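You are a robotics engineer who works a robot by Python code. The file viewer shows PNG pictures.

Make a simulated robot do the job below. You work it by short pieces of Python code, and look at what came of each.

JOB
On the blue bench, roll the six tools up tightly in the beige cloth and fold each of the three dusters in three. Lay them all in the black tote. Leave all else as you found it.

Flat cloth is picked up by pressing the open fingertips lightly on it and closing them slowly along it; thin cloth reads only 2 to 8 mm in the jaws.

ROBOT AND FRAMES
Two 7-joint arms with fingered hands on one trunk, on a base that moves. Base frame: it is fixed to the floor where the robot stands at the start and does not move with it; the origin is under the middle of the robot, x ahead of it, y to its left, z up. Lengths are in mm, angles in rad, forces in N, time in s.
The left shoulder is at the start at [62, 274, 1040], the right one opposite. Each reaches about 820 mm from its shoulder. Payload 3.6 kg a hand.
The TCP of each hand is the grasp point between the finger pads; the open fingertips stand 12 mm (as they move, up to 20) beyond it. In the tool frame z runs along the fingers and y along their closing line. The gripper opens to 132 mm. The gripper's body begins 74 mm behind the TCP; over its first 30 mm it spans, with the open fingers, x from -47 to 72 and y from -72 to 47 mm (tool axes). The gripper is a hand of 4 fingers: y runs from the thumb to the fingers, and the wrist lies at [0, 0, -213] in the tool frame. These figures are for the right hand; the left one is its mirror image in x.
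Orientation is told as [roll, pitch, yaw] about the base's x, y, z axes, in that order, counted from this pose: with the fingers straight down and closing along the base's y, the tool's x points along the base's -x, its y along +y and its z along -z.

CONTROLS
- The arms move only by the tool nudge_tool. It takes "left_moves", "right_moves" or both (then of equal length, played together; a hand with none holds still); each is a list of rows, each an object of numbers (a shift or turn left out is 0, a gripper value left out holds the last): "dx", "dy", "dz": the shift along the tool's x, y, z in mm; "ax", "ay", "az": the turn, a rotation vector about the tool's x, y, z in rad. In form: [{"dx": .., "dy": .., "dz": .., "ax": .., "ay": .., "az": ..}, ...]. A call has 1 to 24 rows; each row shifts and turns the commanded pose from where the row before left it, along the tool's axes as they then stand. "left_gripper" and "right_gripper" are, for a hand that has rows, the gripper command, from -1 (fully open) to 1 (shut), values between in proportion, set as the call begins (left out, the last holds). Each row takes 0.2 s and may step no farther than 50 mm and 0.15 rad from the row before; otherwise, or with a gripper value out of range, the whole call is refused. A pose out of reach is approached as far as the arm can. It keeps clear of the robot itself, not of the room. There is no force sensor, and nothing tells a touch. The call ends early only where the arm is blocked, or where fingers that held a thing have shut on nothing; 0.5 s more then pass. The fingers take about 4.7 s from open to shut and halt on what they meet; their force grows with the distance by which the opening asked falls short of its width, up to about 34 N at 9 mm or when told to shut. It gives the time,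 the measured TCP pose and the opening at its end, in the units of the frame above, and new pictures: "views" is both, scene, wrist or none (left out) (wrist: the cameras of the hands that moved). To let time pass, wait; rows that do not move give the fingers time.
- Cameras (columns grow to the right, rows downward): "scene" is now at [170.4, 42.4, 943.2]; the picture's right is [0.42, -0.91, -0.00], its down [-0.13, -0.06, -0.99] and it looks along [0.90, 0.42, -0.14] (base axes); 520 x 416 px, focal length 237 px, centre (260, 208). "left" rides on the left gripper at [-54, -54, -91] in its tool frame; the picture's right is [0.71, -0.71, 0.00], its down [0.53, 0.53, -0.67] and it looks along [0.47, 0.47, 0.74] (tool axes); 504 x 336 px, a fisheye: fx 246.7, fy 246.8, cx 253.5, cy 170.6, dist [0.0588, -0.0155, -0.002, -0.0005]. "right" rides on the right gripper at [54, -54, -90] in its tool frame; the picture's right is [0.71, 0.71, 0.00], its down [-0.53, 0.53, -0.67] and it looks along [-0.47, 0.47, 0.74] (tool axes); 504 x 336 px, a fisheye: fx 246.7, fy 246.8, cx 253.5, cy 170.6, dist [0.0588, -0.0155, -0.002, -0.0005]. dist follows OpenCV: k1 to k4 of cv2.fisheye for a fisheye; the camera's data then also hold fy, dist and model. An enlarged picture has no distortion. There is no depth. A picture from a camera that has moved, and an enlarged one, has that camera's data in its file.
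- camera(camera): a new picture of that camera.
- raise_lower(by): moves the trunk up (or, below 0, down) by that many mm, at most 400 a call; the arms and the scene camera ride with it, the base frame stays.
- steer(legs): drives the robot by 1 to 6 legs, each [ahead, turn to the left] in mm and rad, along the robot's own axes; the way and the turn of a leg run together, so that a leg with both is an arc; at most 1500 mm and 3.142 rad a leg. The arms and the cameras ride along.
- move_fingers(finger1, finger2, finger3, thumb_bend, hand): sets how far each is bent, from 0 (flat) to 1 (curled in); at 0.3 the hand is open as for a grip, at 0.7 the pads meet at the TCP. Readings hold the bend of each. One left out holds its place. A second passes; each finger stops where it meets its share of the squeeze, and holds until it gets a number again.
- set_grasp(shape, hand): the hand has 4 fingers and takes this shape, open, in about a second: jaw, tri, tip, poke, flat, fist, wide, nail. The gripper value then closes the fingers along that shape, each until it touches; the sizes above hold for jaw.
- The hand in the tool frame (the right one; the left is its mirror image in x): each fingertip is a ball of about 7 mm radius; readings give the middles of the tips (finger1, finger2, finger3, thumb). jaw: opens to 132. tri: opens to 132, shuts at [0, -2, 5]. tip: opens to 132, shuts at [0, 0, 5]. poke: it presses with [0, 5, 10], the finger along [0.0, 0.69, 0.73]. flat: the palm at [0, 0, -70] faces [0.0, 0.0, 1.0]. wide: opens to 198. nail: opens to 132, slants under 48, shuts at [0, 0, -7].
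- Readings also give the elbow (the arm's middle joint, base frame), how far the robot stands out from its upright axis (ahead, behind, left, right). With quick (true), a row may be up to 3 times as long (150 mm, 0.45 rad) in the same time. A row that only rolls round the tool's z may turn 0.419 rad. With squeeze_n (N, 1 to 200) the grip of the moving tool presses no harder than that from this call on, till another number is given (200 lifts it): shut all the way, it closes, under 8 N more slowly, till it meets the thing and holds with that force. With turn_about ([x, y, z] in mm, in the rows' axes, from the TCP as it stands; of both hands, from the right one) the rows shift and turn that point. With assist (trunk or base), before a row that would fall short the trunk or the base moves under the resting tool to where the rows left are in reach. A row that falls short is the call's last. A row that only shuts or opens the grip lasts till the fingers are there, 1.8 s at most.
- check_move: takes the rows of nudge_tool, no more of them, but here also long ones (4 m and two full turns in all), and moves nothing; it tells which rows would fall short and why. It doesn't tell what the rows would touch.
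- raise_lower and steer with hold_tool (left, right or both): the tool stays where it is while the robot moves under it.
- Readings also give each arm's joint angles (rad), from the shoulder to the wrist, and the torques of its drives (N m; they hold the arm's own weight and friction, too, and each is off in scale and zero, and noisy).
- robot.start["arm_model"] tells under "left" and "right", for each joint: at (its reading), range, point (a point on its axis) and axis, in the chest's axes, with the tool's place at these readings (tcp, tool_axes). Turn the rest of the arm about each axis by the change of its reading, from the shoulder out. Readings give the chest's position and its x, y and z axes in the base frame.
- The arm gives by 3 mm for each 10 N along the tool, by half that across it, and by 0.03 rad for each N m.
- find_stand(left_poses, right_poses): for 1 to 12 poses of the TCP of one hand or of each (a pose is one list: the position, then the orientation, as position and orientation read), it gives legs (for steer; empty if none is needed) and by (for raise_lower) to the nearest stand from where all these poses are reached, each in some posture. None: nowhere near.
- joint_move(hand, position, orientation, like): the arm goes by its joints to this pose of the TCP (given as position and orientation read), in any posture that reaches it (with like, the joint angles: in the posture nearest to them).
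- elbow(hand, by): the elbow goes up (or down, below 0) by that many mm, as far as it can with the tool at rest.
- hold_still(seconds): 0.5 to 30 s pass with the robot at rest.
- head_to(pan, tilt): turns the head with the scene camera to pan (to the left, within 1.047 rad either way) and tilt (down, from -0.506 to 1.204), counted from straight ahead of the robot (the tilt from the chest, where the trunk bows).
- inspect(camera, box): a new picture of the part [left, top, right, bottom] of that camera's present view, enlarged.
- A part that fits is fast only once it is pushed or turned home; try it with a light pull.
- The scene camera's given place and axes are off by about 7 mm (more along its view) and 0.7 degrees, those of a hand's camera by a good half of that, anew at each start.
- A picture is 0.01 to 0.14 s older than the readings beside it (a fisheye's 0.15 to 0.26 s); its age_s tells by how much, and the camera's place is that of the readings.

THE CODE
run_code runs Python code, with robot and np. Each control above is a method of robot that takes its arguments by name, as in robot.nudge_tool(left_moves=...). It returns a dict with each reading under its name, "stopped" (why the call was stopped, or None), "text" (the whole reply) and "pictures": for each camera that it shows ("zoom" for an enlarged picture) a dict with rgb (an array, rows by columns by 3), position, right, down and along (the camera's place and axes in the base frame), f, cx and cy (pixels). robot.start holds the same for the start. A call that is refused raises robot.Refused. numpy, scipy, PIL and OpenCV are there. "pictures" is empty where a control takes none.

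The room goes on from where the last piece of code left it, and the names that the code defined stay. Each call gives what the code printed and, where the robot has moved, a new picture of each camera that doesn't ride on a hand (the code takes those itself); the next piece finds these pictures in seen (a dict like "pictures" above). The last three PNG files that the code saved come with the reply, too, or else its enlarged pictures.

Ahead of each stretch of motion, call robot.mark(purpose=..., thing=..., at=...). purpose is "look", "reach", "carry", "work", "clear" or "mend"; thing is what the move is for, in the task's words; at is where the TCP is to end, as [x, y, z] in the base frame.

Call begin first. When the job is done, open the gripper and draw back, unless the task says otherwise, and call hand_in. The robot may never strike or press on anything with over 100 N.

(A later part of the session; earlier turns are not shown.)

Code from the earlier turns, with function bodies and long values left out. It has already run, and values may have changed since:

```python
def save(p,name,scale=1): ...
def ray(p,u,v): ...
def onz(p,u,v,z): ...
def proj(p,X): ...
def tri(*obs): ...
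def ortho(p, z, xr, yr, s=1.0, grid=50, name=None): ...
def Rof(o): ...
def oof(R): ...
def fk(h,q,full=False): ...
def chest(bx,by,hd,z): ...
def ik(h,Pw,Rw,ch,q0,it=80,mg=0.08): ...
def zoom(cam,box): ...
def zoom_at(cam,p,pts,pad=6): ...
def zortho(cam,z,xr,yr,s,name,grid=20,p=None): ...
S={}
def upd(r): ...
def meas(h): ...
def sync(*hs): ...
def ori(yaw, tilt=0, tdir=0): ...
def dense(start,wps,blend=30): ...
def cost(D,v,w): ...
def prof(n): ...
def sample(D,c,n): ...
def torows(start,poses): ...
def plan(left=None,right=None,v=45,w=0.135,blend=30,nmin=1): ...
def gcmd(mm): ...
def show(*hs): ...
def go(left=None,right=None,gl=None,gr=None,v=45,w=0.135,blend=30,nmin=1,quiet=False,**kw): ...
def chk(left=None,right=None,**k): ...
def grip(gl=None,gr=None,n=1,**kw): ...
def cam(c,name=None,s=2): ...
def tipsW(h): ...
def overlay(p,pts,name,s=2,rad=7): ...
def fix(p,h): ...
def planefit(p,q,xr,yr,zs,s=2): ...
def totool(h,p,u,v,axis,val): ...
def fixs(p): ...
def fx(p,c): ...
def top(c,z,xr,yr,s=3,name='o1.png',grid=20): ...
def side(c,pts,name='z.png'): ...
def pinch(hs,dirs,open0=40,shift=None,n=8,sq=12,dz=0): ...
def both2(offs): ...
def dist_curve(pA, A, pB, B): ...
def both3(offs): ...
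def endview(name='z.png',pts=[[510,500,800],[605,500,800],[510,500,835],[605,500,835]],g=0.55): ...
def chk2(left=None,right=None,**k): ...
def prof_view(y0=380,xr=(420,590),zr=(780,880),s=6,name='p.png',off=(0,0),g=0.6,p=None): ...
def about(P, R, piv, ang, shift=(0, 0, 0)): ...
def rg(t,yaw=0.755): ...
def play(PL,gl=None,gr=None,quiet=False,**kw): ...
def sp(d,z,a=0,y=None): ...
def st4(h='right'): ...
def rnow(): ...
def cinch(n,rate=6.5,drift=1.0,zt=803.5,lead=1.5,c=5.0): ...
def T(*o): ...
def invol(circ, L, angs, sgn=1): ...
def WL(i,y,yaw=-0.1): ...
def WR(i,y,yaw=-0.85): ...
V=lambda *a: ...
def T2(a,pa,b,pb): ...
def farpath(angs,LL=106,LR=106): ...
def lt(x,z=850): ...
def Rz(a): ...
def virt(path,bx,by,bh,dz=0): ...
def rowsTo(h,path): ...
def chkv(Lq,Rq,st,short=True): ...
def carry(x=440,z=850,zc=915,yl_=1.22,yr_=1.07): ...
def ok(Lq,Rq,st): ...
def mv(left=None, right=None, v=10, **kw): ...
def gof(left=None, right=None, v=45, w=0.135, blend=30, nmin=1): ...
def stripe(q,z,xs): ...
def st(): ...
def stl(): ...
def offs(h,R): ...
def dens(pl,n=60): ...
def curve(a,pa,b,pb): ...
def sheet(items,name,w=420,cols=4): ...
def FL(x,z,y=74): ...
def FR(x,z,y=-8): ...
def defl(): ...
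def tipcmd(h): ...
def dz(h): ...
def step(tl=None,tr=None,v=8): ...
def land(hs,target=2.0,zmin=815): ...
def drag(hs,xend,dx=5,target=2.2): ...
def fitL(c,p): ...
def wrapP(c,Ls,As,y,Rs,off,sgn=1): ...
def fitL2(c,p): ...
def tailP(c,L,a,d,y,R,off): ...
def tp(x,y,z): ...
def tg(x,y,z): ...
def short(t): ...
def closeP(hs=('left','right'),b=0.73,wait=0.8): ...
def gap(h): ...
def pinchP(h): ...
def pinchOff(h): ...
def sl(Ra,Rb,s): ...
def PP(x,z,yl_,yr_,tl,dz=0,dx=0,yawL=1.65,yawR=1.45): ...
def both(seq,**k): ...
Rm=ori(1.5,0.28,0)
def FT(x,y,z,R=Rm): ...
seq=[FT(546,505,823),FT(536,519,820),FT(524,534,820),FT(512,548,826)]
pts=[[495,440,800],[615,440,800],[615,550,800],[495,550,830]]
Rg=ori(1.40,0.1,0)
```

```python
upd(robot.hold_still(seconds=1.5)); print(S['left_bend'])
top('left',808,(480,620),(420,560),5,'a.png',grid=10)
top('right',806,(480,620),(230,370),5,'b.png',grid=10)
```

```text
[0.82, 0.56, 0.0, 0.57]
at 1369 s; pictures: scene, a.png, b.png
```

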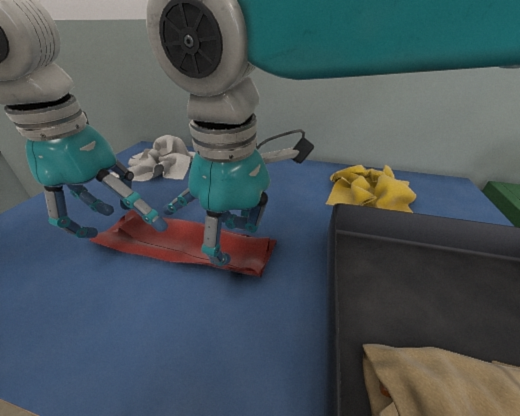

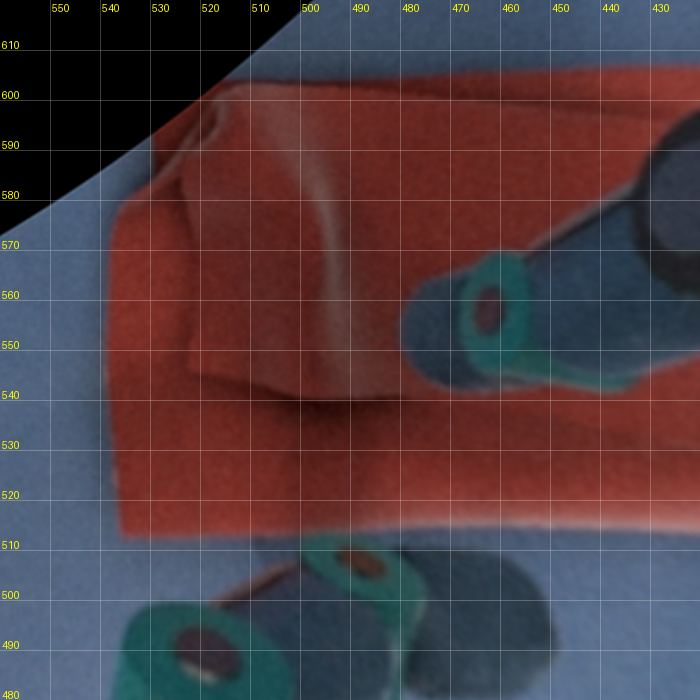

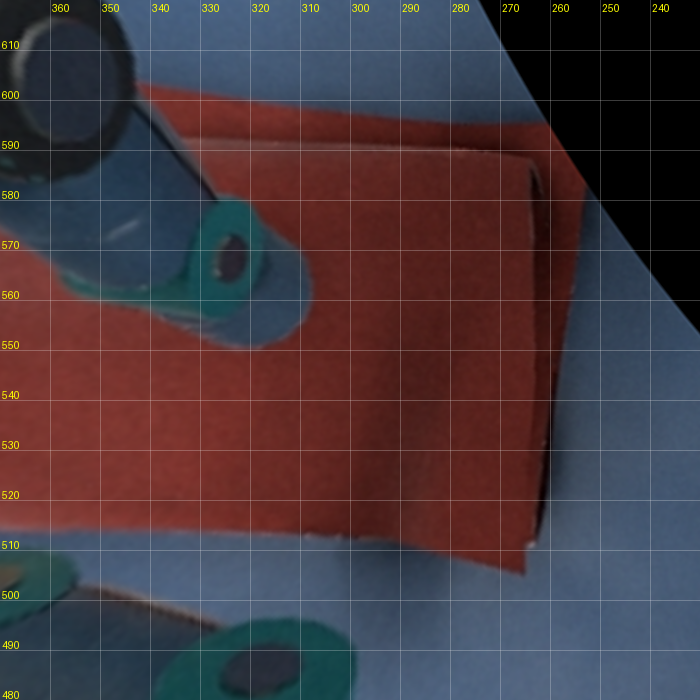

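```python
upd(robot.move_fingers(finger2=0.59,thumb_bend=0.59,hand='left'))
upd(robot.move_fingers(finger2=0.61,thumb_bend=0.61,hand='right'))
print(S['left_bend'],S['right_bend'])
gof([(V(527,485,830),Rg),(V(527,485,816.5),Rg)],[(V(519,305,826),Rg),(V(519,305,812),Rg)],v=16,blend=4)
stl(); st()
side('scene',[[495,440,800],[615,440,800],[615,550,800],[495,550,830]],'a.png')
side('scene',[[490,250,800],[605,250,800],[605,360,800],[490,360,830]],'b.png');
```

```text
[1.0, 0.59, 0.0, 0.59] [1.0, 0.61, 0.0, 0.61]
L cmd [527.  485.  816.5] err [ 0.1 -0.2  2. ] [1.0, 0.59, 0.0, 0.59] [[503.0, 488.0, 811.0], [552.0, 480.0, 816.0]]
cmd [519. 305. 812.] err [2.7 1.5 0.7] [1.0, 0.61, 0.0, 0.61] [[500.0, 310.0, 806.0], [543.0, 303.0, 810.0]]
at 1373 s; pictures: scene, a.png, b.png
```

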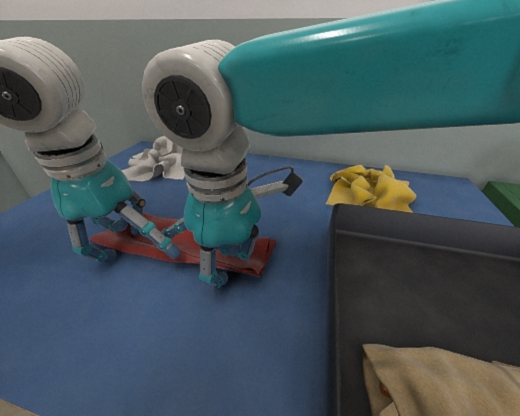

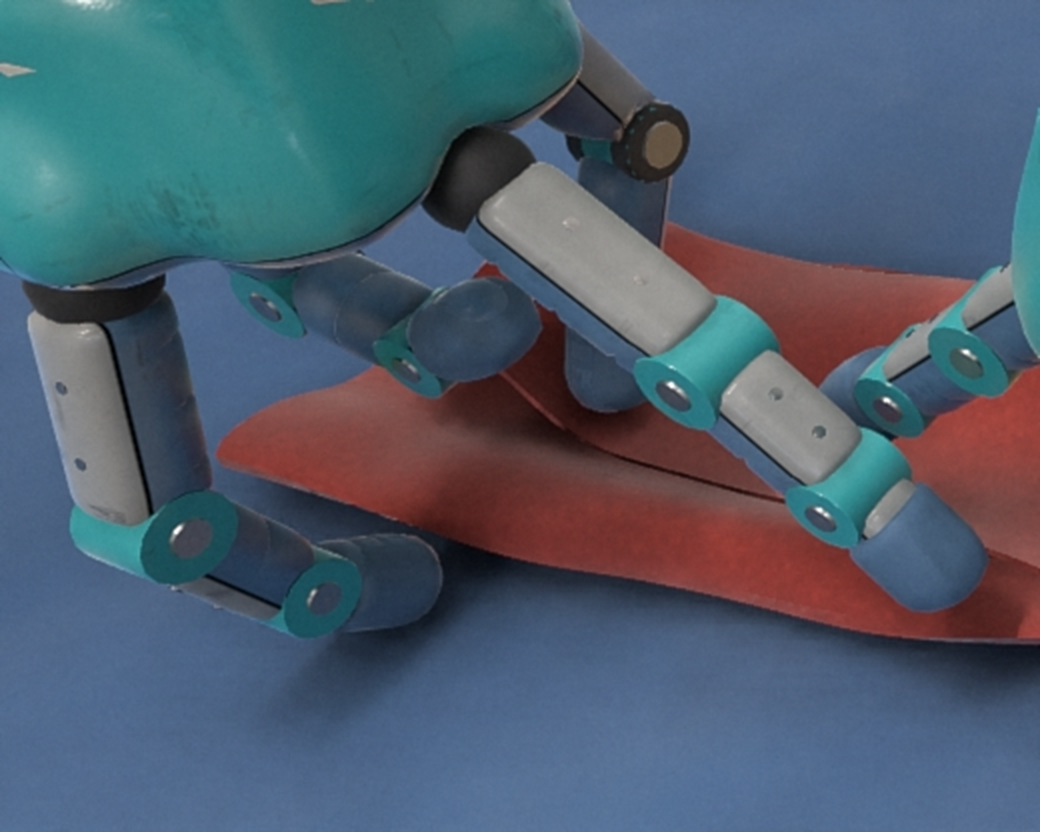

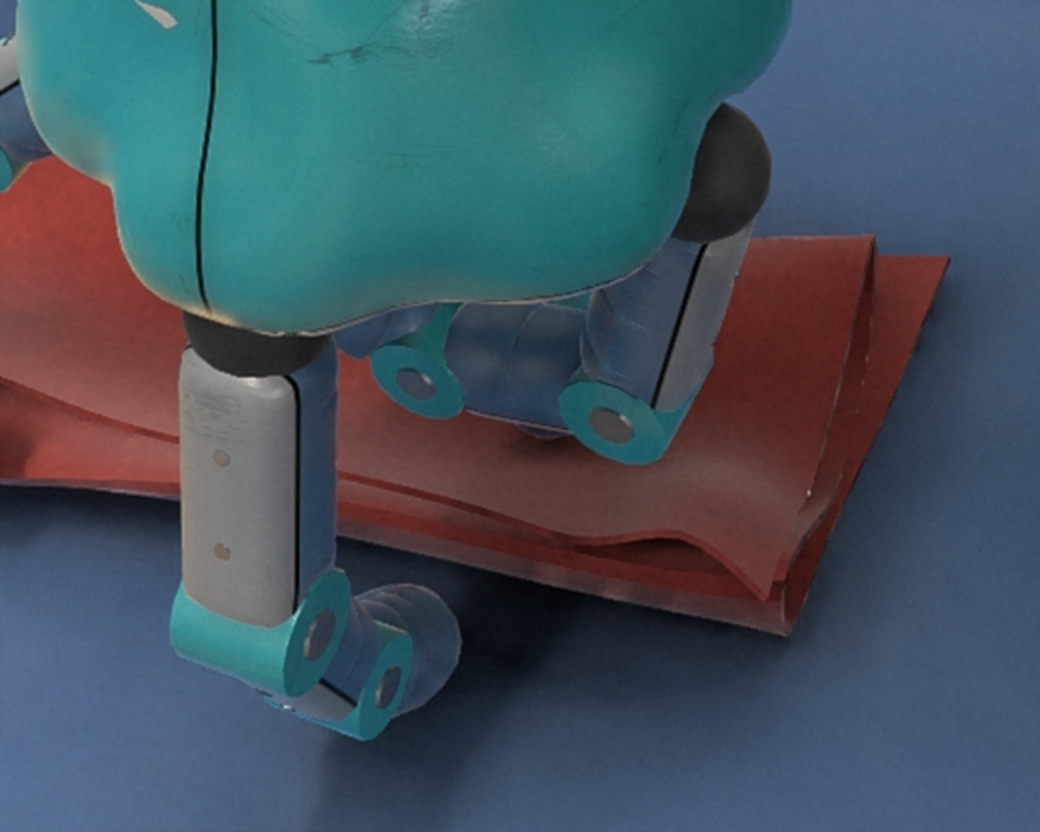

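```python
robot.mark(purpose='work',thing='folded red duster, pinch near edge',at=[527,485,815])
gof([(V(527,485,815),Rg)],[(V(519,305,811),Rg)],v=10)
closeP()
print(gap('left'),gap('right')); stl(); st()
side('scene',[[495,440,800],[615,440,800],[615,550,800],[495,550,830]],'a.png')
side('scene',[[490,250,800],[605,250,800],[605,360,800],[490,360,830]],'b.png')
cam('left','c.png');
```

```text
22.4 15.1
L cmd [527. 485. 815.] err [ 0.1 -0.1  2.7] [1.0, 0.61, 0.0, 0.75] [[507.0, 489.0, 809.0], [527.0, 485.0, 819.0]]
cmd [519. 305. 811.] err [1.9 1.6 1.1] [1.0, 0.66, 0.0, 0.72] [[510.0, 309.0, 804.0], [522.0, 306.0, 813.0]]
at 1377 s; pictures: scene, a.png, b.png, c.png
```

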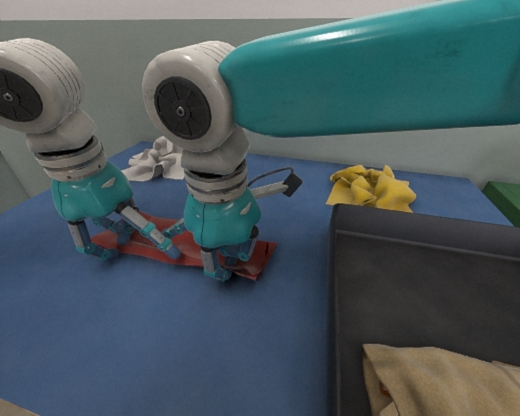

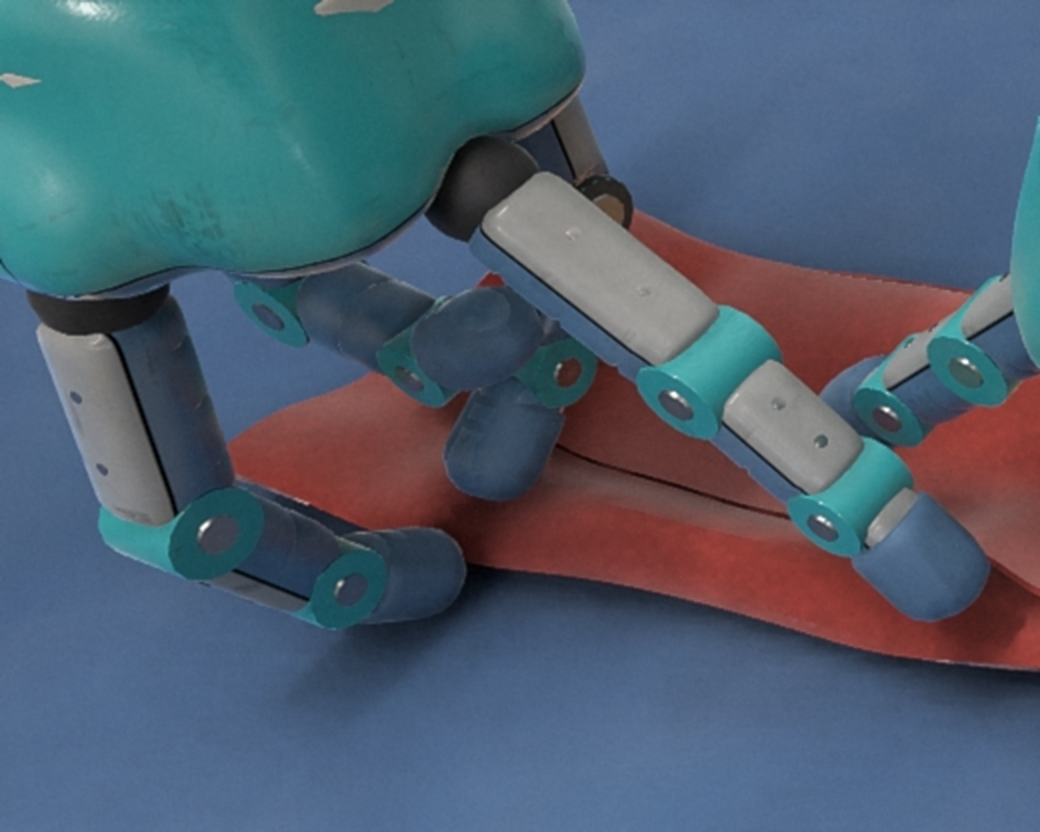

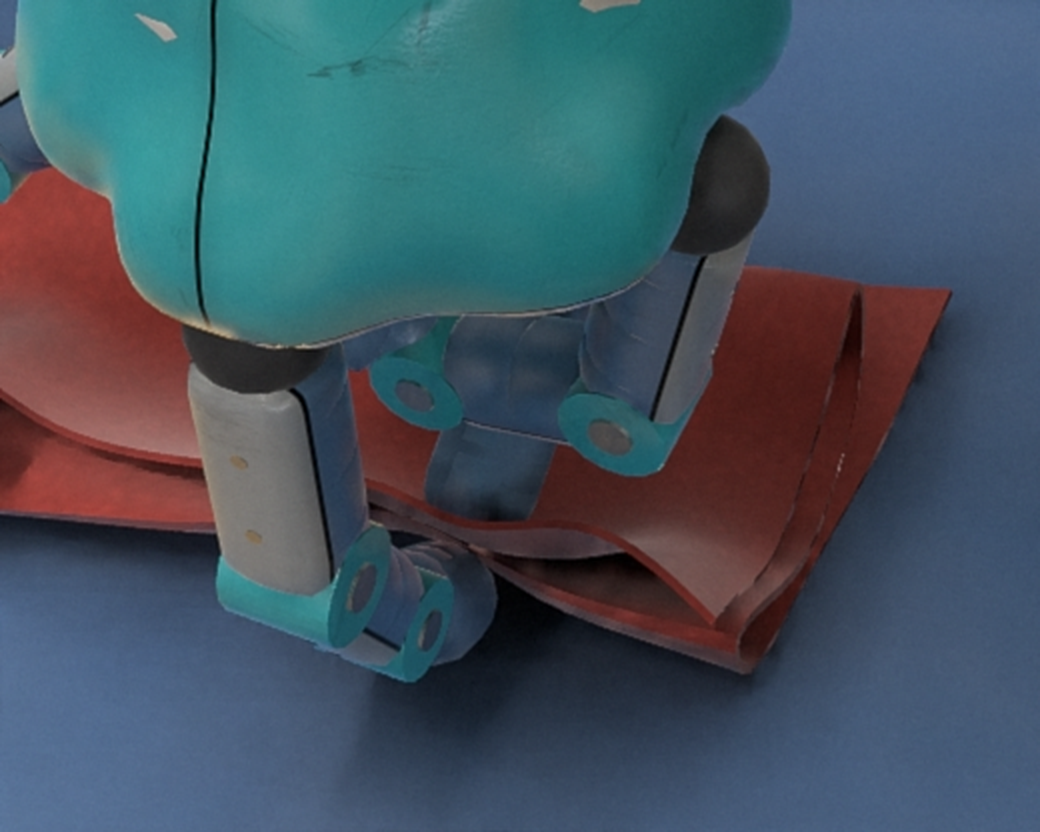

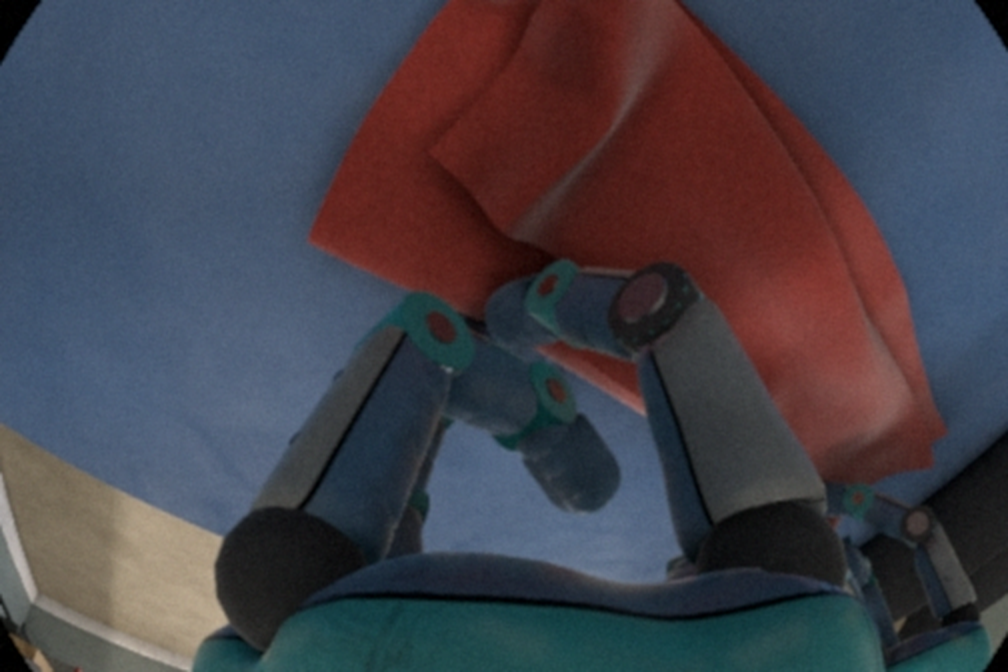

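```python
robot.mark(purpose='mend',thing='folded red duster, left pinch',at=[531,483,816])
Rg0=ori(1.40,0.02,0)
gof([(V(527,484,826),Rg)],None,v=15)
upd(robot.move_fingers(finger2=0.55,thumb_bend=0.55,hand='left'))
gof([(V(531,482,825),Rg0),(V(531,482,816.3),Rg0)],None,v=8,blend=3)
stl()
upd(robot.move_fingers(finger2=0.63,thumb_bend=0.63,hand='left'))
stl()
side('scene',[[495,440,800],[615,440,800],[615,550,800],[495,550,830]],'a.png')
cam('left','c.png');
```

```text
L cmd [531.  482.  816.3] err [-0.1  0.2  2.2] [1.0, 0.55, 0.0, 0.55] [[501.0, 486.0, 813.0], [562.0, 476.0, 814.0]]
L cmd [531.  482.  816.3] err [-0.1  0.4  2.2] [1.0, 0.61, 0.0, 0.62] [[509.0, 486.0, 812.0], [550.0, 480.0, 814.0]]
at 1381 s; pictures: scene, a.png, c.png
```

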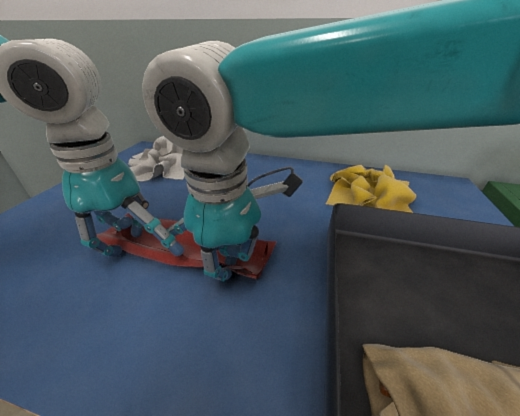

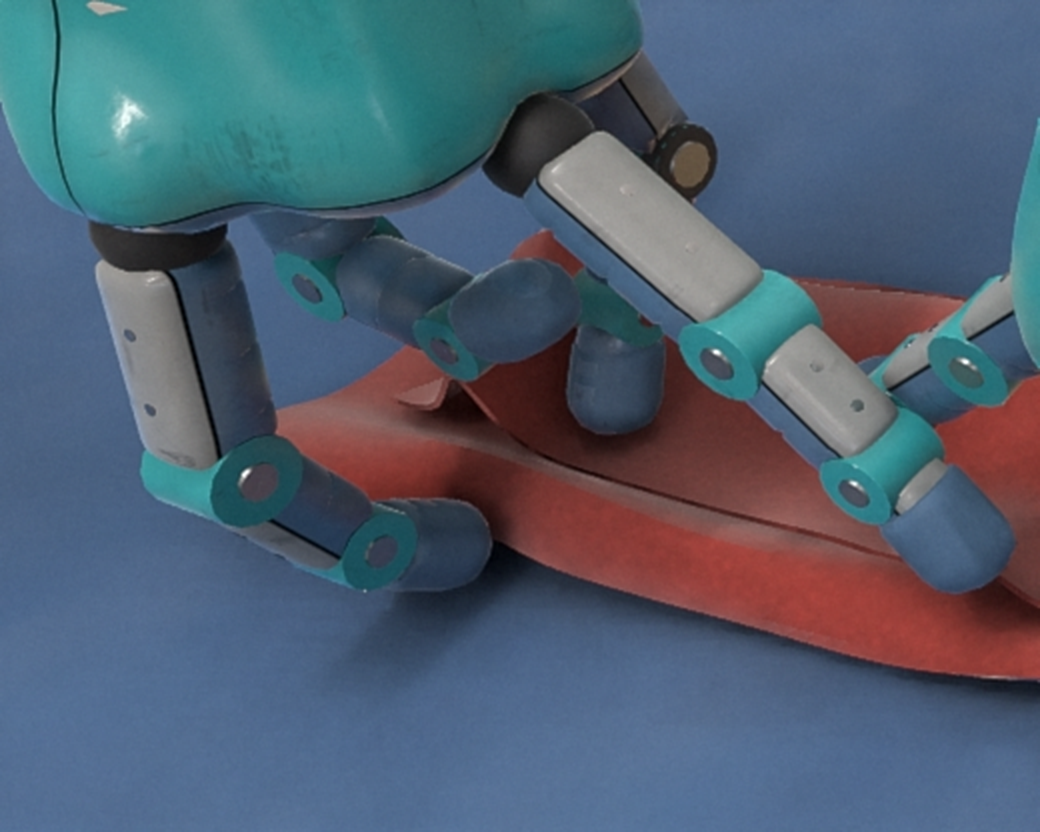

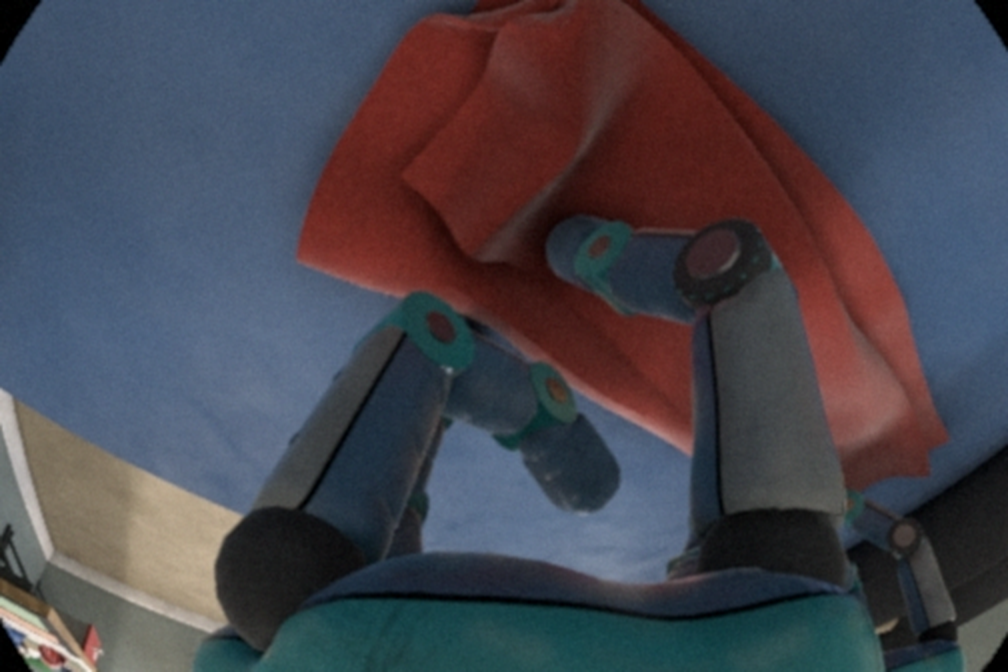

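```python
upd(robot.move_fingers(finger2=0.76,thumb_bend=0.69,hand='left'))
upd(robot.hold_still(seconds=0.6))
print(gap('left'),gap('right')); stl(); st()
side('scene',[[495,440,800],[615,440,800],[615,550,800],[495,550,830]],'a.png')
cam('left','c.png');
```

```text
12.9 15.1
L cmd [531.  482.  816.3] err [-0.2  0.3  2.6] [1.0, 0.71, 0.0, 0.7] [[526.0, 483.0, 816.0], [539.0, 481.0, 815.0]]
cmd [519. 305. 811.] err [2.  1.5 1. ] [1.0, 0.66, 0.0, 0.72] [[510.0, 308.0, 804.0], [522.0, 306.0, 813.0]]
at 1383 s; pictures: scene, a.png, c.png
```

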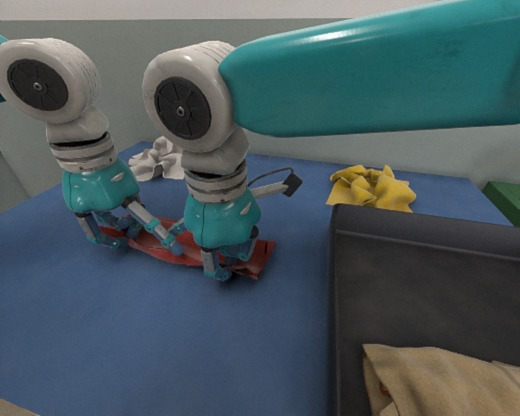

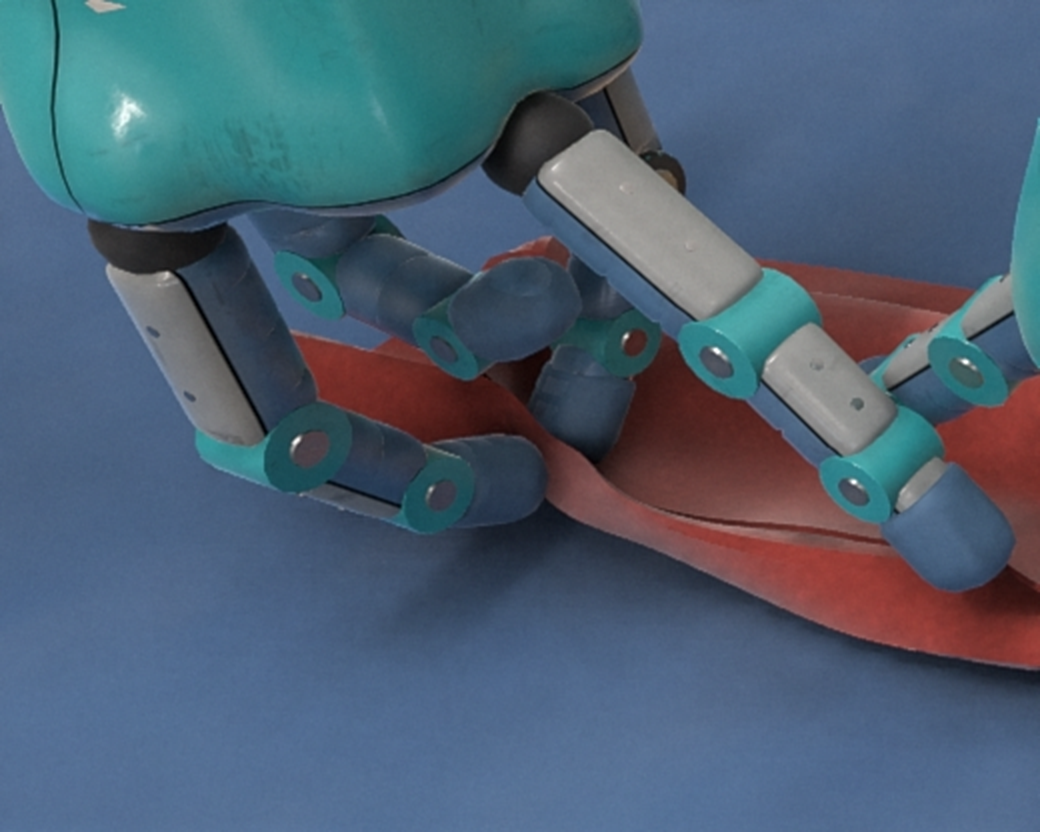

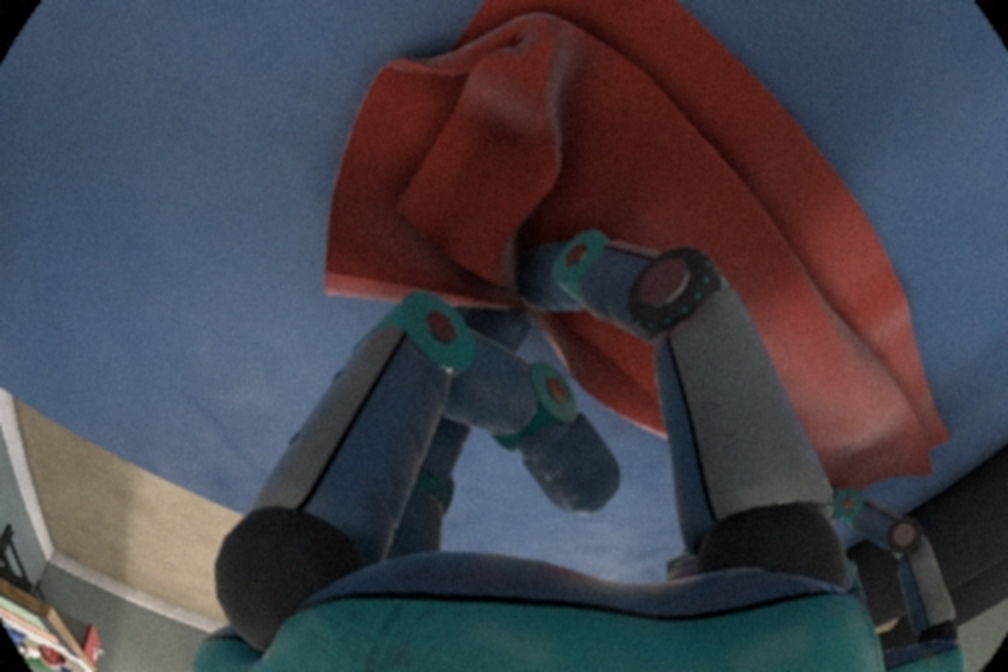

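```python
p_=[[515,462,800],[550,462,800],[550,502,800],[515,502,830]]
side('scene',p_,'a.png'); side('left',p_,'b.png'); side('right',p_,'c.png');
```

```text
at 1383 s; pictures: a.png, b.png, c.png
```

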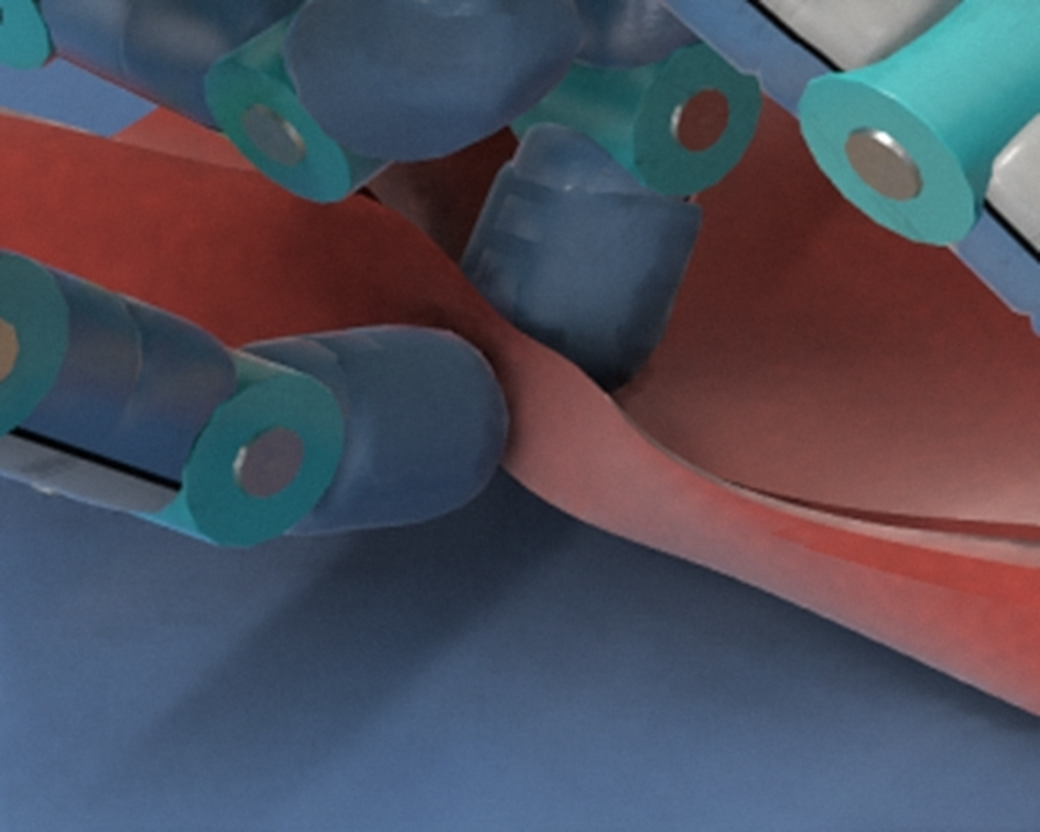

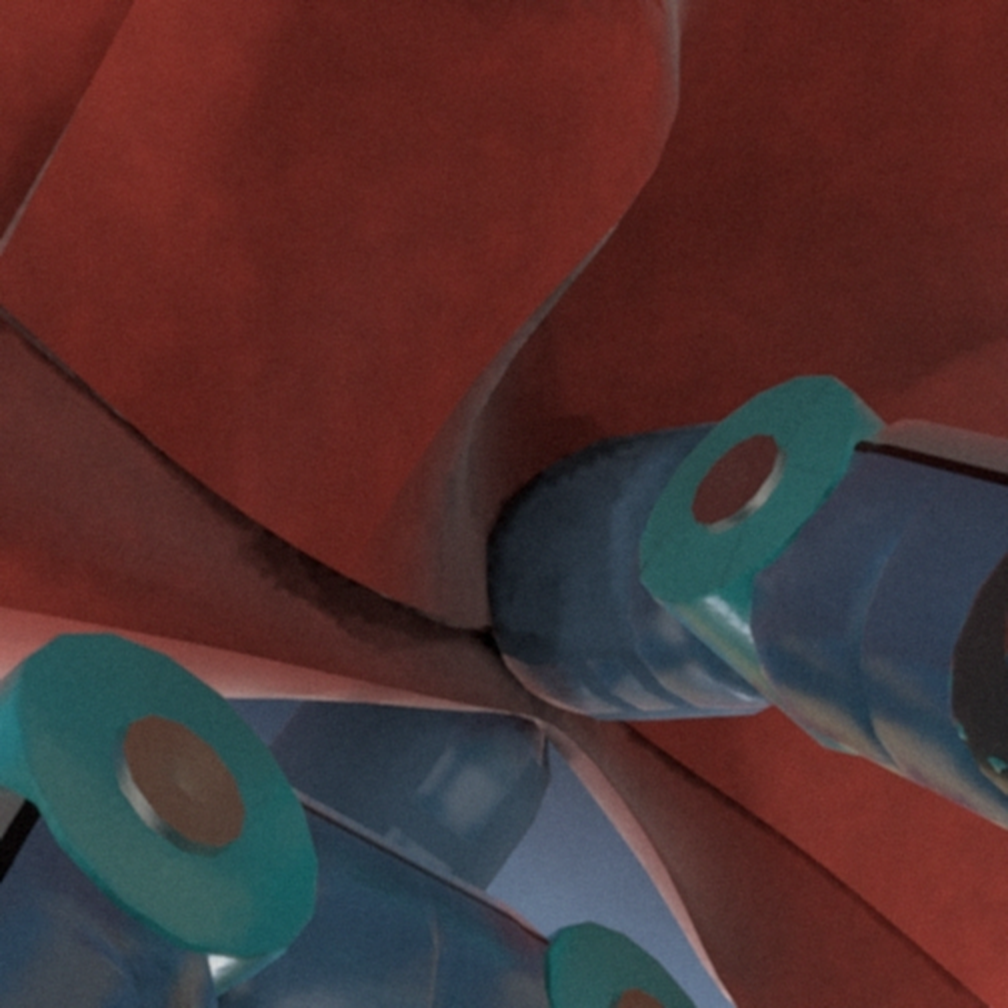

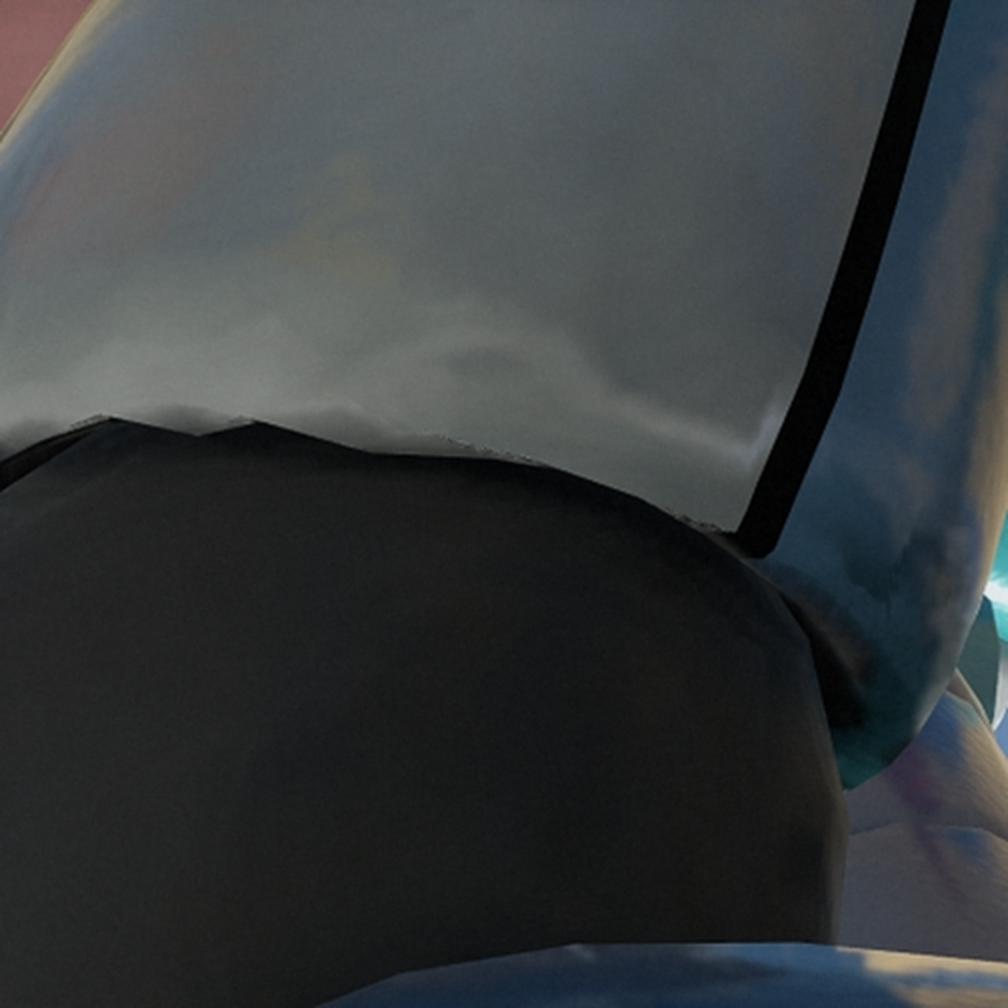

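```python
gof([(V(531,482,823),Rg0)],None,v=12)
upd(robot.move_fingers(thumb_bend=0.56,finger2=0.69,hand='left'))
gof([(V(531,482,815),Rg0)],None,v=8)
stl()
side('left',[[505,452,800],[570,452,800],[570,512,800],[505,512,830]],'a.png')
upd(robot.move_fingers(thumb_bend=0.73,hand='left'))
upd(robot.hold_still(seconds=0.6))
print(gap('left'),gap('right')); stl()
side('scene',p_,'b.png'); side('left',[[505,452,800],[570,452,800],[570,512,800],[505,512,830]],'c.png');
```

```text
L cmd [531. 482. 815.] err [ 0.3 -0.2  2.8] [1.0, 0.69, 0.0, 0.56] [[523.0, 483.0, 813.0], [561.0, 477.0, 813.0]]
15.3 15.1
L cmd [531. 482. 815.] err [0.4 0.1 2. ] [1.0, 0.66, 0.0, 0.72] [[520.0, 484.0, 810.0], [534.0, 482.0, 816.0]]
at 1388 s; pictures: scene, a.png, b.png, c.png
```

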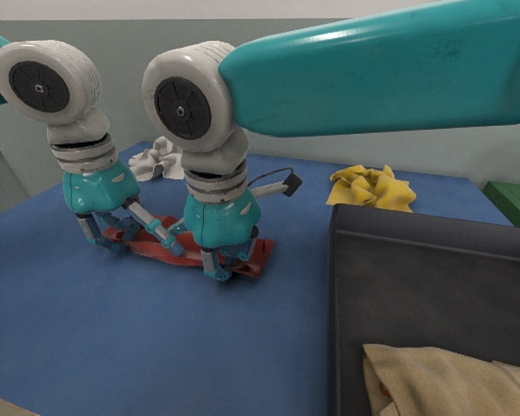

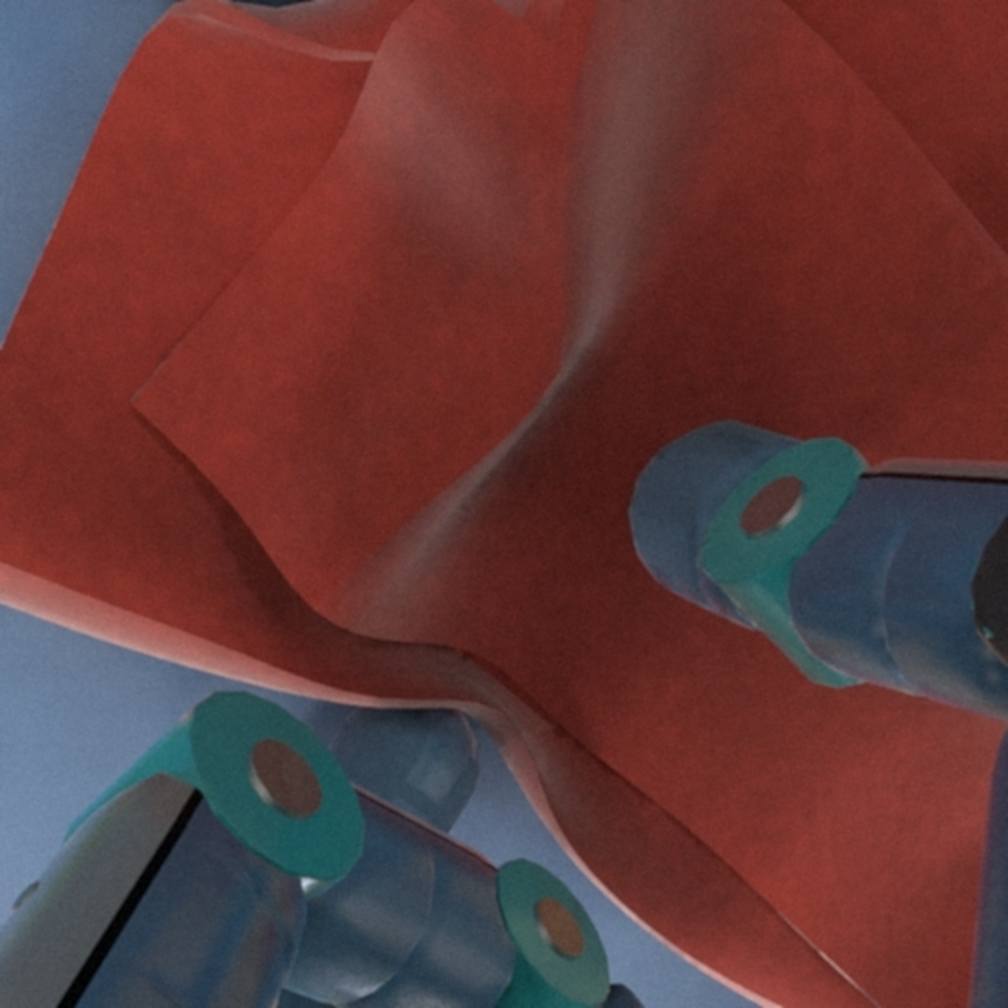

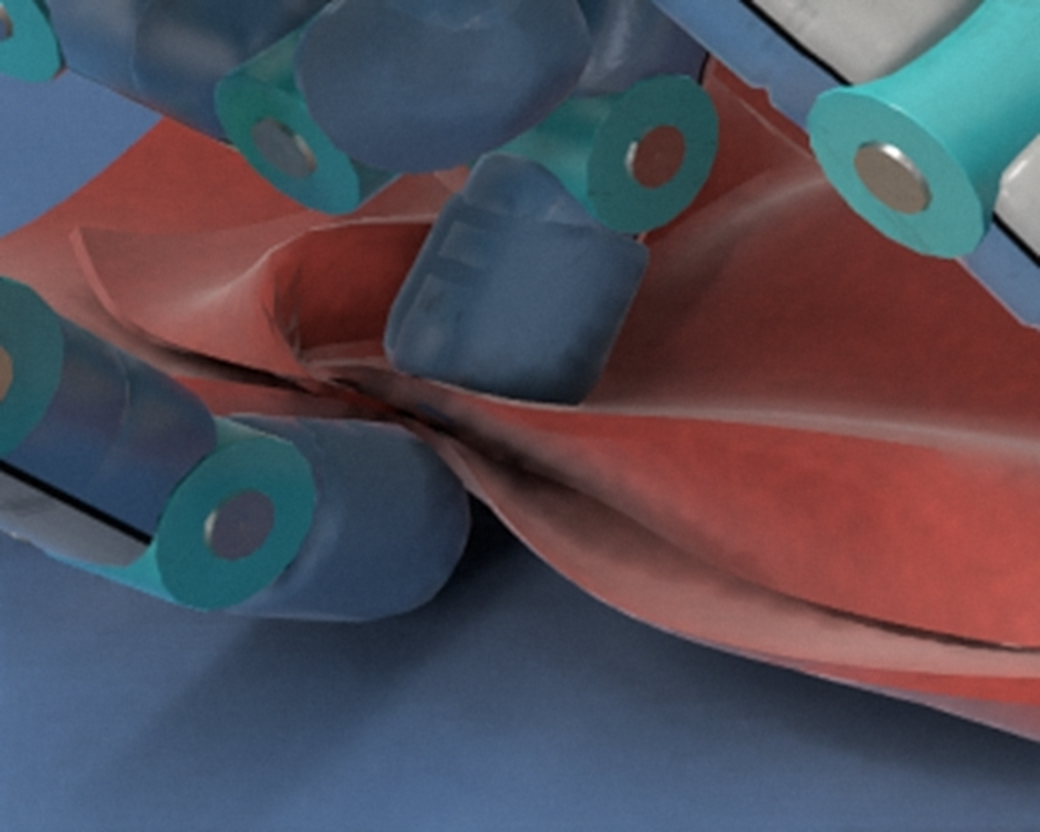

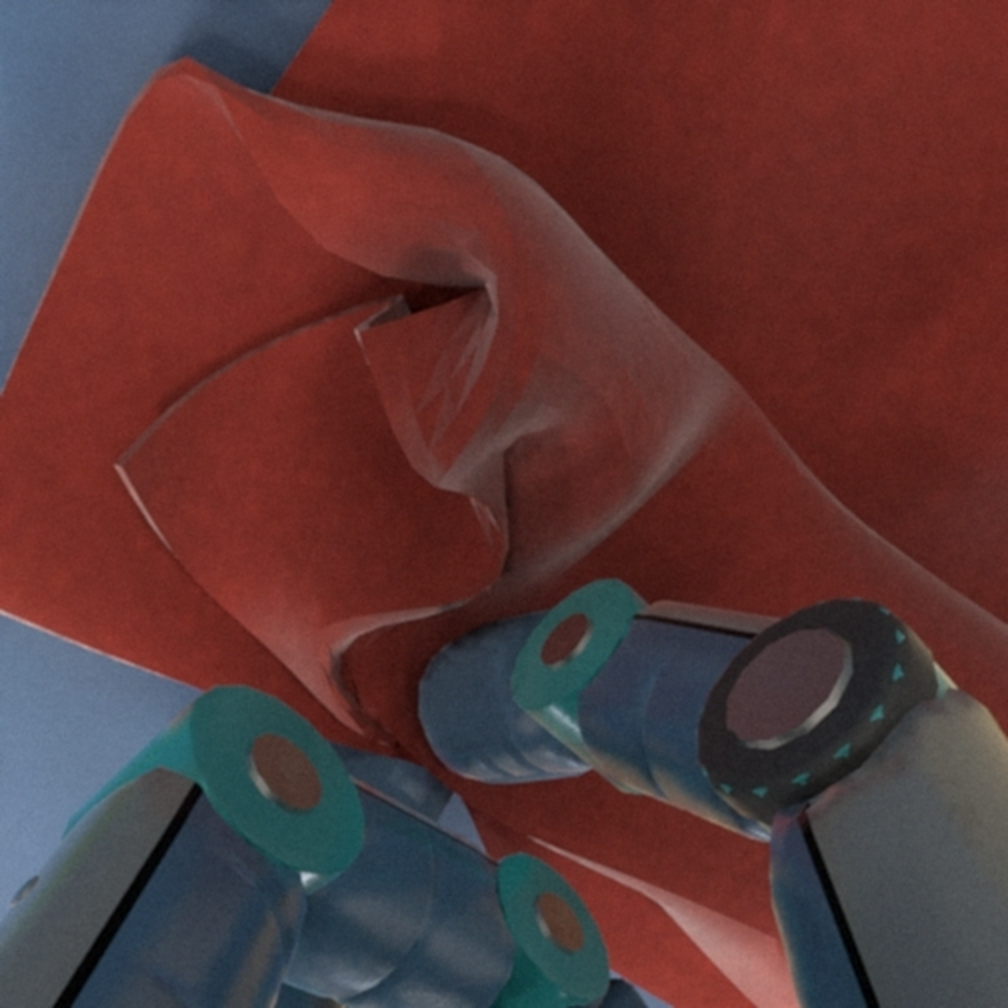

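```python
offL=pinchOff('left'); offR=pinchOff('right'); print(offL.round(1),offR.round(1),pinchP('left').round(1),pinchP('right').round(1))
kw=dict(yawL=1.40,yawR=1.40)
robot.mark(purpose='carry',thing='folded red duster',at=[545,107,985])
both([PP(528,835,484,306,0.1,dz=4,dx=6,**kw),PP(550,880,485,305,0.1,dz=4,dx=3,**kw),PP(555,940,485,305,0.1,dz=4,**kw)],v=22,blend=15)
print(gap('left'),gap('right')); stl(); st()
side('scene',[[545,240,820],[545,550,820],[545,240,960],[545,550,960]],'a.png'); cam('left','b.png'); cam('right','c.png');
```

```text
[-0.   4.7  4. ] [0.3 5.6 3. ] [526.8 482.9 813. ] [515.7 307.3 808.4]
15.3 15.1
L cmd [558.8 484.  946.9] err [ 0.2 -0.5  2. ] [1.0, 0.66, 0.0, 0.72] [[548.0, 486.0, 941.0], [561.0, 483.0, 948.0]]
cmd [558.9 302.8 943.3] err [2.5 1.3 0.8] [1.0, 0.66, 0.0, 0.73] [[550.0, 306.0, 936.0], [562.0, 304.0, 945.0]]
at 1392 s; pictures: scene, a.png, b.png, c.png
```

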